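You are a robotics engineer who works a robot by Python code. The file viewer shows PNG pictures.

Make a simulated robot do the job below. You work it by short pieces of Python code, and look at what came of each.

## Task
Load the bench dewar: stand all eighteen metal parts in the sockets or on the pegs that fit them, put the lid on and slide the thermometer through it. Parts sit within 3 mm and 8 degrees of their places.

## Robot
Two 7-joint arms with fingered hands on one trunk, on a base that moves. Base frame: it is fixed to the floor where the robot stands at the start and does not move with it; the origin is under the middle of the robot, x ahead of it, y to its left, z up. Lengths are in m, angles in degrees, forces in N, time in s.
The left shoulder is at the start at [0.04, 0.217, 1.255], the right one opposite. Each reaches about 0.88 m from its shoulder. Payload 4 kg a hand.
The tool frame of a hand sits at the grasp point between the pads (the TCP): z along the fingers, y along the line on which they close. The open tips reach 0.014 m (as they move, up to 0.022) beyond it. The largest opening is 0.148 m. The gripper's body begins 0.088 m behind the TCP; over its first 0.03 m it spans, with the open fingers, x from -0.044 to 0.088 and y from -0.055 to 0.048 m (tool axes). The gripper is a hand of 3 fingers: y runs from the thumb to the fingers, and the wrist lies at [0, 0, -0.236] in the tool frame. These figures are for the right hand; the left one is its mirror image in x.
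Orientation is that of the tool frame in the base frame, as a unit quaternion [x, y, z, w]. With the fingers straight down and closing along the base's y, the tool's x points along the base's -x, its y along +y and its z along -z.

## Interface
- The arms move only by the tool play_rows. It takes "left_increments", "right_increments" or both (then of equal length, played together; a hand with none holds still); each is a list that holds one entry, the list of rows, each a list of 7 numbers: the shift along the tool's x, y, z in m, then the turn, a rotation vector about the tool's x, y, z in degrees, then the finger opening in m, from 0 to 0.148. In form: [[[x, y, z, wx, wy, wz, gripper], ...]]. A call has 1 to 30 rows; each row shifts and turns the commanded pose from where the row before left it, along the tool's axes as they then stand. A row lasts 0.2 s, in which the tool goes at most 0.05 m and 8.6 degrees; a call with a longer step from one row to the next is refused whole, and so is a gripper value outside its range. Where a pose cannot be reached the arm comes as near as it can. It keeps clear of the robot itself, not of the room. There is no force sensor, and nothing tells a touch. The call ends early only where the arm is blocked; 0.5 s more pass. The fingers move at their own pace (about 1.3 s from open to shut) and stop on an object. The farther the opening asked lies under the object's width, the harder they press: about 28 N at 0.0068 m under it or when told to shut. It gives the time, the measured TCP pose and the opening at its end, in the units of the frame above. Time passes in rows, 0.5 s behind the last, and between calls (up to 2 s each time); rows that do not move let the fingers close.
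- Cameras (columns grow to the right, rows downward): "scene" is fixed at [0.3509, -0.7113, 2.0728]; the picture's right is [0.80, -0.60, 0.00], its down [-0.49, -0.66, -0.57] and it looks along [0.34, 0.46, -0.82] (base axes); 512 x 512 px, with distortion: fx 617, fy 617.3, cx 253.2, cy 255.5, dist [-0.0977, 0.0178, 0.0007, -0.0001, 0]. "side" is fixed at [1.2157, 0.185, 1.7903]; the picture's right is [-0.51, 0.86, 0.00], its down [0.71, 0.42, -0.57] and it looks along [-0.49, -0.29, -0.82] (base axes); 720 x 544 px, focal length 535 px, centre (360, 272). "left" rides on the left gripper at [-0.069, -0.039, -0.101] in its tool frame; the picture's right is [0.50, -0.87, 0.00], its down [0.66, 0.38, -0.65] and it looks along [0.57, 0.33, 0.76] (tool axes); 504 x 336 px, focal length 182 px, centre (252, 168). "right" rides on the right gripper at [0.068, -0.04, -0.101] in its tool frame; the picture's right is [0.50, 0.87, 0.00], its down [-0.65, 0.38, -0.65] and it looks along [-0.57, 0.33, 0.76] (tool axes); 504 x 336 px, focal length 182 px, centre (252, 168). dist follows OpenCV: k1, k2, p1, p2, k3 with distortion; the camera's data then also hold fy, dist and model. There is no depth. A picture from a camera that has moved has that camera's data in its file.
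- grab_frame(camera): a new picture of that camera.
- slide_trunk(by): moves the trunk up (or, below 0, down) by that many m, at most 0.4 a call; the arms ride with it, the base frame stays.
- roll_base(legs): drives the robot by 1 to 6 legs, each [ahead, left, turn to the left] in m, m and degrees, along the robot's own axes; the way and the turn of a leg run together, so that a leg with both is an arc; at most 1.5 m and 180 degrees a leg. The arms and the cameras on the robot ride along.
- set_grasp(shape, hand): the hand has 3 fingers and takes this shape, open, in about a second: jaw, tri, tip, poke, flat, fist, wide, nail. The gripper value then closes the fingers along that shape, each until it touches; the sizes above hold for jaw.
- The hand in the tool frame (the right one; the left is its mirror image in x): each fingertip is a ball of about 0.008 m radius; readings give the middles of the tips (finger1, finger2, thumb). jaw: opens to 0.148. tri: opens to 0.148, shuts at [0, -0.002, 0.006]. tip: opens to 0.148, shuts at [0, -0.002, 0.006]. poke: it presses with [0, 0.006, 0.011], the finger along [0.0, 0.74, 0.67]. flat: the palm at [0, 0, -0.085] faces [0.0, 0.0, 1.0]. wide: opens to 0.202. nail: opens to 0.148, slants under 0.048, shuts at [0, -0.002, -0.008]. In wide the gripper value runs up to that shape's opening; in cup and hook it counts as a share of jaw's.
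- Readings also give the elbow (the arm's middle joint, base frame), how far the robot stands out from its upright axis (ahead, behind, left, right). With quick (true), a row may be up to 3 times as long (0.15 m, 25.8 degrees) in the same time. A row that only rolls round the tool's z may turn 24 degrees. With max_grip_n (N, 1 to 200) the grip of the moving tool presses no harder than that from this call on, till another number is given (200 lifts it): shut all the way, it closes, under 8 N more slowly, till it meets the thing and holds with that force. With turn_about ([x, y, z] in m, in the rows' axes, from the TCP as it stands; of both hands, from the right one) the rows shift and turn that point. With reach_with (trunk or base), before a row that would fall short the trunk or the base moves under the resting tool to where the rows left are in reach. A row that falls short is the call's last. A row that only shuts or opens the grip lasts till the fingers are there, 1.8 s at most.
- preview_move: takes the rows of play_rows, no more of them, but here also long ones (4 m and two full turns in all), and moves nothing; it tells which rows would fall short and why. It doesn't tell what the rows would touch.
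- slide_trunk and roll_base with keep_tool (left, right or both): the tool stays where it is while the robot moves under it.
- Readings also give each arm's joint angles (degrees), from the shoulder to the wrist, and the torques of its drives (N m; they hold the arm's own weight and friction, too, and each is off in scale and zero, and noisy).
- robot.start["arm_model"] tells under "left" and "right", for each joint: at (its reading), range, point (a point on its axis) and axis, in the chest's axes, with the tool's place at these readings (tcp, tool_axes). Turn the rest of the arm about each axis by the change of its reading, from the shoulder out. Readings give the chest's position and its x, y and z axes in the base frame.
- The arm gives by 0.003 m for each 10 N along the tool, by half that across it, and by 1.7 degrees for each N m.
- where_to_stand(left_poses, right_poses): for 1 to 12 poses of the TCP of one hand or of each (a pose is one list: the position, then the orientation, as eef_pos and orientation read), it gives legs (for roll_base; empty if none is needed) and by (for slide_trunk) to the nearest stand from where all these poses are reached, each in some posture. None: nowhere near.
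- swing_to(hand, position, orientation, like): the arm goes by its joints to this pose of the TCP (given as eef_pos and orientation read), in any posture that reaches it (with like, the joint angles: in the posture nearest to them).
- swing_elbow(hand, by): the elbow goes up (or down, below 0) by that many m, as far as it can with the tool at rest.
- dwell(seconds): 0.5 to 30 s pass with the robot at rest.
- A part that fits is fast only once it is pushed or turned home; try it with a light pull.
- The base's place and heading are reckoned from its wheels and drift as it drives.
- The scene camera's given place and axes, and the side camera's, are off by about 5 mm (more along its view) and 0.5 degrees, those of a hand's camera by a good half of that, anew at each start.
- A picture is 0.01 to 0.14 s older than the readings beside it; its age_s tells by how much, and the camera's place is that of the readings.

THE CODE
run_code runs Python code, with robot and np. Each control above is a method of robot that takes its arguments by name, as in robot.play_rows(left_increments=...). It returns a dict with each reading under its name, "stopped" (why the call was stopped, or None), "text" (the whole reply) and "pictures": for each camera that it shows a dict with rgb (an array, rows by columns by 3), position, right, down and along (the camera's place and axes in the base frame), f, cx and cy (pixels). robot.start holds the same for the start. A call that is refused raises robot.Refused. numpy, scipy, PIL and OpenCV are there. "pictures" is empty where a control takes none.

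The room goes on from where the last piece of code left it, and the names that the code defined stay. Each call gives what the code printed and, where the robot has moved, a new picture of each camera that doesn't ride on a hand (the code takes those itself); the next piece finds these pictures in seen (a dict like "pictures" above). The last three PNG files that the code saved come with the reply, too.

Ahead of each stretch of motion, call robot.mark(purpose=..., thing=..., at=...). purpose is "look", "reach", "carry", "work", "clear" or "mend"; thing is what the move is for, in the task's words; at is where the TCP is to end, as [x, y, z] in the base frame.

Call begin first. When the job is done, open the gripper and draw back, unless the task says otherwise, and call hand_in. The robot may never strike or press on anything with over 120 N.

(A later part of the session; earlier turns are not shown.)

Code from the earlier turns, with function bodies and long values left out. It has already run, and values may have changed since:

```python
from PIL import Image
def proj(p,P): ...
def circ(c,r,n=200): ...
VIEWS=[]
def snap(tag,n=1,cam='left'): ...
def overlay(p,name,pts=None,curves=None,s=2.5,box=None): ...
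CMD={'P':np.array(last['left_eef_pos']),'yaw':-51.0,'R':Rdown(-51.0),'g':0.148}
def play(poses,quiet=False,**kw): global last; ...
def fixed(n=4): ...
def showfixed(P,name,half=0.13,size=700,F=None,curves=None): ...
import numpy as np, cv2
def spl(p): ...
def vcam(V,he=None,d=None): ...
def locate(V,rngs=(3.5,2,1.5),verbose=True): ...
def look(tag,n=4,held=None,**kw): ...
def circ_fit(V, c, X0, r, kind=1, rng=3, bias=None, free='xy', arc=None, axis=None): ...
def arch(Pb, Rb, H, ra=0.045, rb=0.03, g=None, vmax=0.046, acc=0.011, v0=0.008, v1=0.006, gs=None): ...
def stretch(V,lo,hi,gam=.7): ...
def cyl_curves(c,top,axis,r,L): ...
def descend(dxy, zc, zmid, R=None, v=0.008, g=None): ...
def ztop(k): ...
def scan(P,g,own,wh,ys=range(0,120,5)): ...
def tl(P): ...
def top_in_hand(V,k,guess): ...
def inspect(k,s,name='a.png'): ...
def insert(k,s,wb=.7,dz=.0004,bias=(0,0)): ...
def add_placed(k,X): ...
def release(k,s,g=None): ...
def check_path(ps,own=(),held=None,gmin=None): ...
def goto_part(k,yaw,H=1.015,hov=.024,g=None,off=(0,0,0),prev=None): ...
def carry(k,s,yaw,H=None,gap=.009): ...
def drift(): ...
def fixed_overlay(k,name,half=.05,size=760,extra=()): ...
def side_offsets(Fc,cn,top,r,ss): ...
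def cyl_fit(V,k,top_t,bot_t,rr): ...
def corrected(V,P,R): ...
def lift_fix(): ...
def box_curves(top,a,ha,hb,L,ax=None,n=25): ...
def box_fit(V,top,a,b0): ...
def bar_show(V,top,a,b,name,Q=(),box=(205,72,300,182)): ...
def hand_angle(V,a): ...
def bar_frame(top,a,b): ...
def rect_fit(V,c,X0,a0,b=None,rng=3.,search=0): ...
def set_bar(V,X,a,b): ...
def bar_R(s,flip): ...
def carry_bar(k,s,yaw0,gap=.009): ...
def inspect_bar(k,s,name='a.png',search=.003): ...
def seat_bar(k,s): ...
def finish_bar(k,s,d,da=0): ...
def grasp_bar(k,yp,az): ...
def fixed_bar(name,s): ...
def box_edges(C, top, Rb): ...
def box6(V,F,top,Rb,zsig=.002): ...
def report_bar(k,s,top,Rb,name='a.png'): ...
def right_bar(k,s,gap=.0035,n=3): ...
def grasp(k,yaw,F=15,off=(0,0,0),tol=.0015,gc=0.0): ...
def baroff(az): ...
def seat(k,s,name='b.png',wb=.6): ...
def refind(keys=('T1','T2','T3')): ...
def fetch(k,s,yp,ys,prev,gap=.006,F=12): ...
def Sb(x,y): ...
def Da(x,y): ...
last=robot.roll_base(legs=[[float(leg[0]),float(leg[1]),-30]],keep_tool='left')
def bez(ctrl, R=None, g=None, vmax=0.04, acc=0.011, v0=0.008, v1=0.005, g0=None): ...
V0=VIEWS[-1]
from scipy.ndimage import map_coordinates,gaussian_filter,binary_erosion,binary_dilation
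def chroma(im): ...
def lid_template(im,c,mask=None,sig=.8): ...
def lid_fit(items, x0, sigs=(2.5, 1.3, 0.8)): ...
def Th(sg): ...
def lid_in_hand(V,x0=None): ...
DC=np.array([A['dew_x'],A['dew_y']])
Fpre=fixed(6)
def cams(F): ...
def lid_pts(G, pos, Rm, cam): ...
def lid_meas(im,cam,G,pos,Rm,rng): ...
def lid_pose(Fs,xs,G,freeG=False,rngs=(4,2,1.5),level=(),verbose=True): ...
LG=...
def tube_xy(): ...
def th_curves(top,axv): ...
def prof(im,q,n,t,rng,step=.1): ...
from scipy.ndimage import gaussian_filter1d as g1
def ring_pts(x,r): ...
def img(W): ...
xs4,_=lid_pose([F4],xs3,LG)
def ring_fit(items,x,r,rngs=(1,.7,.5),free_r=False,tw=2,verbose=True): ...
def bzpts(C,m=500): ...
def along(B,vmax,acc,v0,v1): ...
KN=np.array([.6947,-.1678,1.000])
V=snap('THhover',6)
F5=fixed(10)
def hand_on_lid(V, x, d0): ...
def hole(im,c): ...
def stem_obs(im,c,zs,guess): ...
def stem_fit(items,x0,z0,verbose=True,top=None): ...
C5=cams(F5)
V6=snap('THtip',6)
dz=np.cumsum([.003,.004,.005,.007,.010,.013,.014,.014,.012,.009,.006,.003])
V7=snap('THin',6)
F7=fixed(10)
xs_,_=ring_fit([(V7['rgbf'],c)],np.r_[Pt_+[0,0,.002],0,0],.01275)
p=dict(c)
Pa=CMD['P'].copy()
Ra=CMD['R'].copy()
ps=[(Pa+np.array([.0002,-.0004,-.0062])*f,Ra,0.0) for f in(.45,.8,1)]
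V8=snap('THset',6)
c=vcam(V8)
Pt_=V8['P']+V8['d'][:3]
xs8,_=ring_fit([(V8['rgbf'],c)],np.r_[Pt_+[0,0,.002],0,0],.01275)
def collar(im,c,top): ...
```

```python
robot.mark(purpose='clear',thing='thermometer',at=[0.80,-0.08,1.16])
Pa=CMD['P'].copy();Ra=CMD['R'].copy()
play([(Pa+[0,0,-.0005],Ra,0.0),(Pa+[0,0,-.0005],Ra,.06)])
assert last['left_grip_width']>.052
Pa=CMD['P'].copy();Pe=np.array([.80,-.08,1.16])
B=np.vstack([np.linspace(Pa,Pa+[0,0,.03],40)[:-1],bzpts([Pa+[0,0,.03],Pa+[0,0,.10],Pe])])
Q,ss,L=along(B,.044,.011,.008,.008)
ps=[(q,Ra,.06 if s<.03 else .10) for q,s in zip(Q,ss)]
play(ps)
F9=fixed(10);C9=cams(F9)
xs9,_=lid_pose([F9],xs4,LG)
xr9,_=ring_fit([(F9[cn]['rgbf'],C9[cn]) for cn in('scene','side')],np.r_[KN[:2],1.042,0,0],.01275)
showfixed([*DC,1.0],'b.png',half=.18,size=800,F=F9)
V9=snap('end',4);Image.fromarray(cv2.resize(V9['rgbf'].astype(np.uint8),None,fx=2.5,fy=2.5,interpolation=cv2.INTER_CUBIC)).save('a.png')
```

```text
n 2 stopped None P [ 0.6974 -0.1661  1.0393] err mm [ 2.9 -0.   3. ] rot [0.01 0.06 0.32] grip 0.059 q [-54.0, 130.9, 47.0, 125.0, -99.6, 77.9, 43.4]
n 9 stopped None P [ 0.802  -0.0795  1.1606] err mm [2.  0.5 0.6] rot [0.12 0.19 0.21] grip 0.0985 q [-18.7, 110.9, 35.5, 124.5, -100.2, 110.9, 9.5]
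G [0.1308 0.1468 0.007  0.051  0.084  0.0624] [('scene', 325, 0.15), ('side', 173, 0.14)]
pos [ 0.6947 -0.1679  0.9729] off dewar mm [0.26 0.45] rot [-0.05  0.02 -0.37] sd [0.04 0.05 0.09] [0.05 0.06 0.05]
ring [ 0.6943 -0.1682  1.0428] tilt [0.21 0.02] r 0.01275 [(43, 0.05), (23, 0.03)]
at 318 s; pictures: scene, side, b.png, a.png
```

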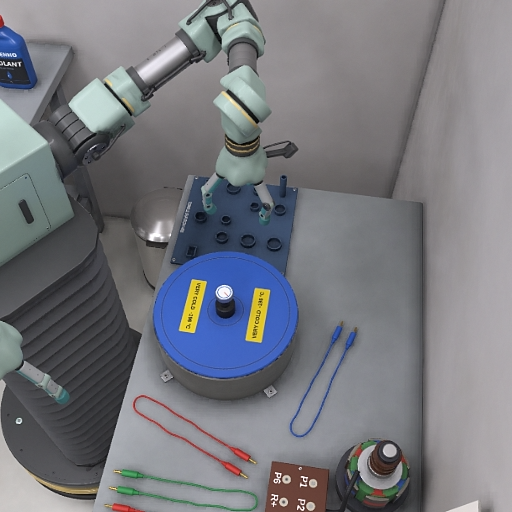

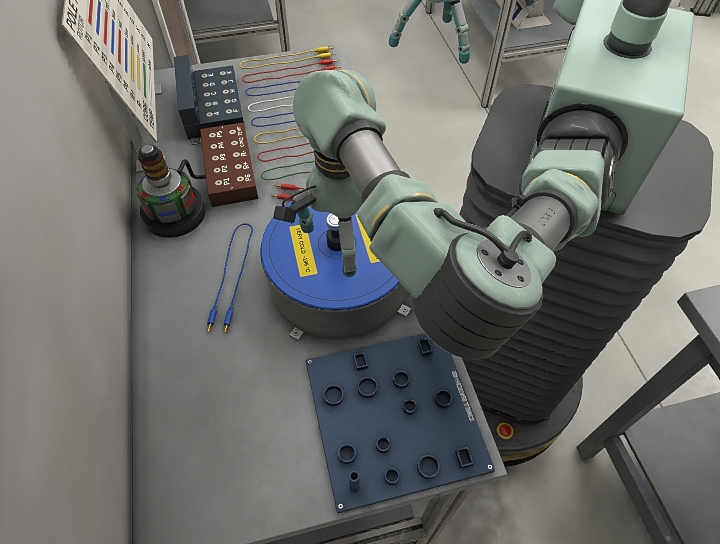

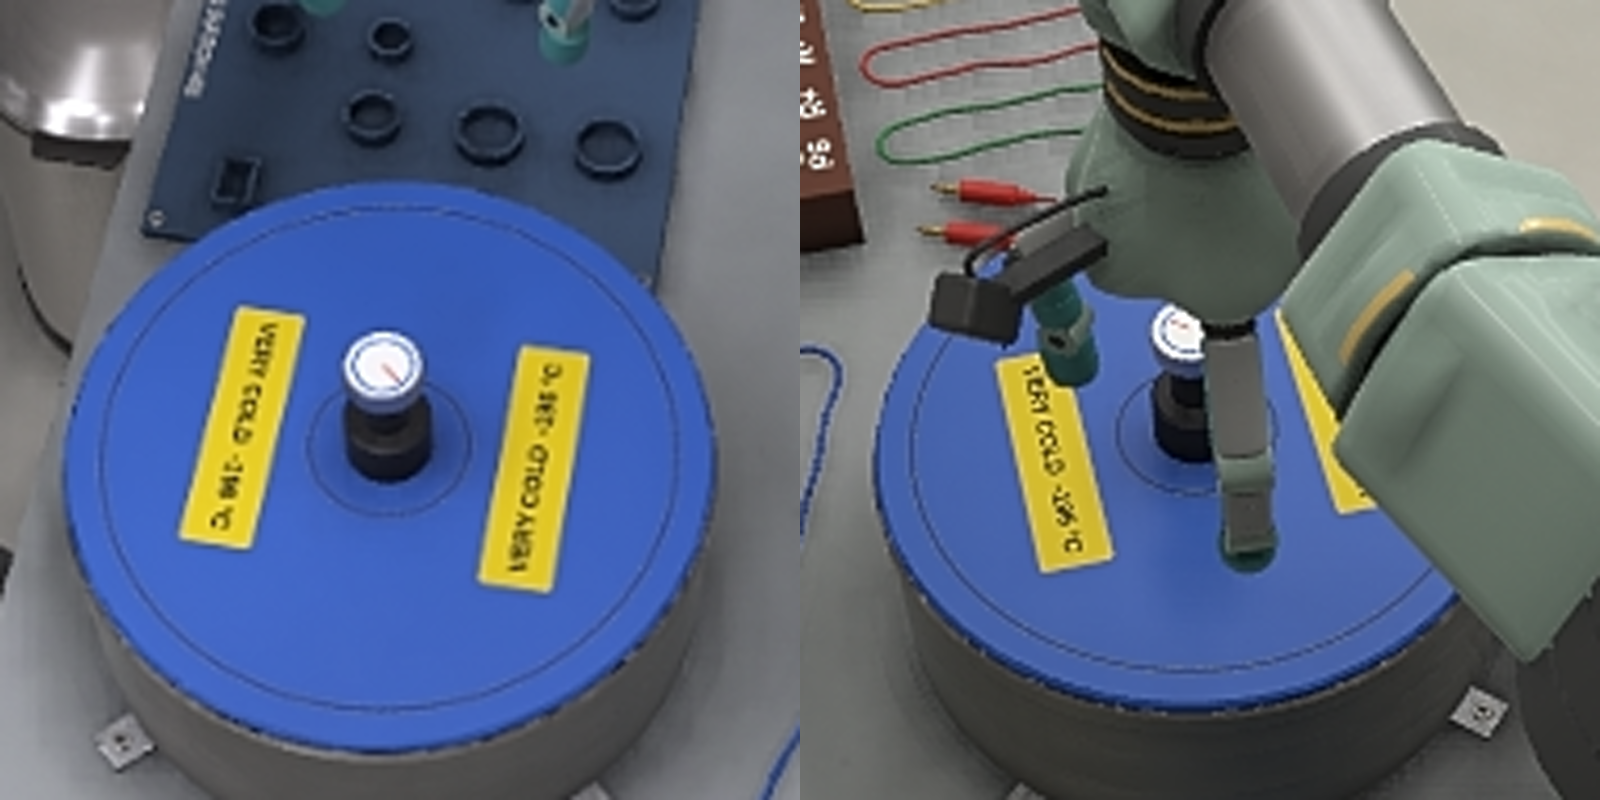

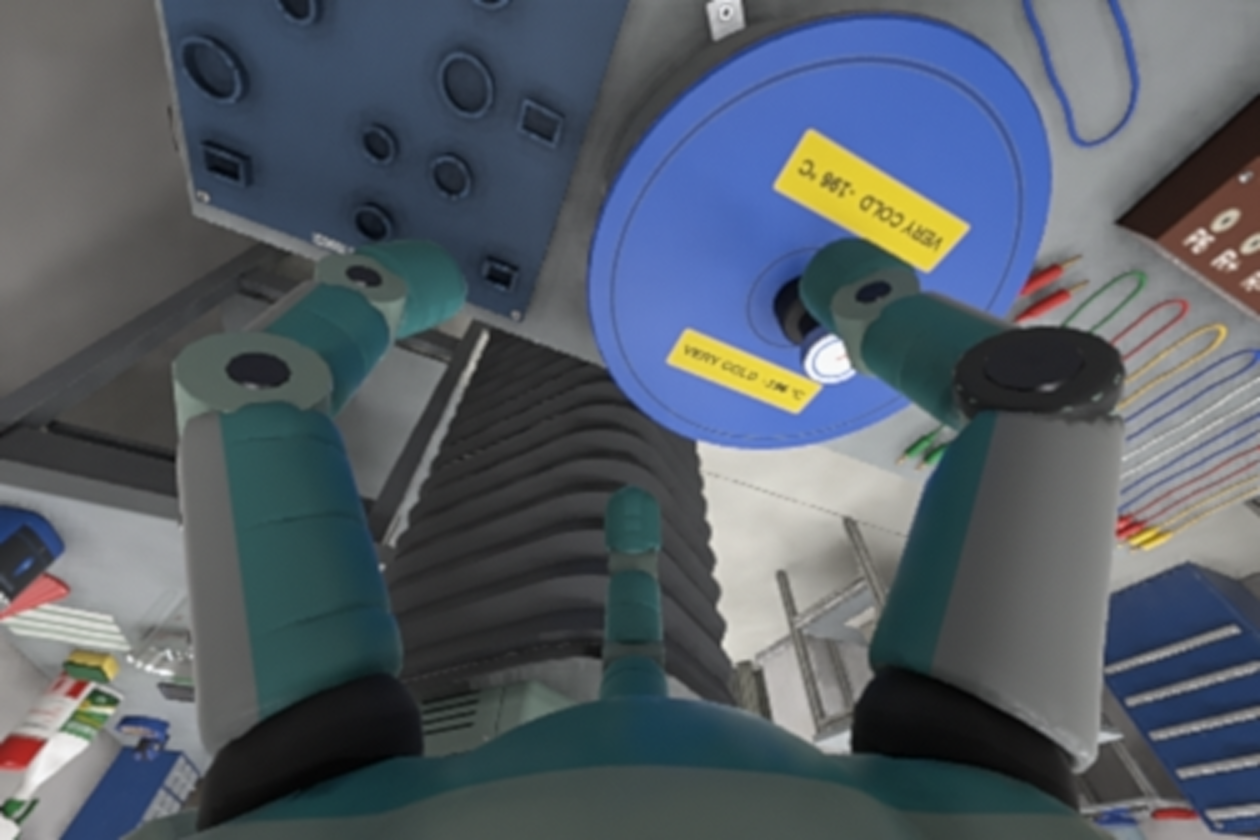

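Request:
hand_in()

```text
Handed in.
```

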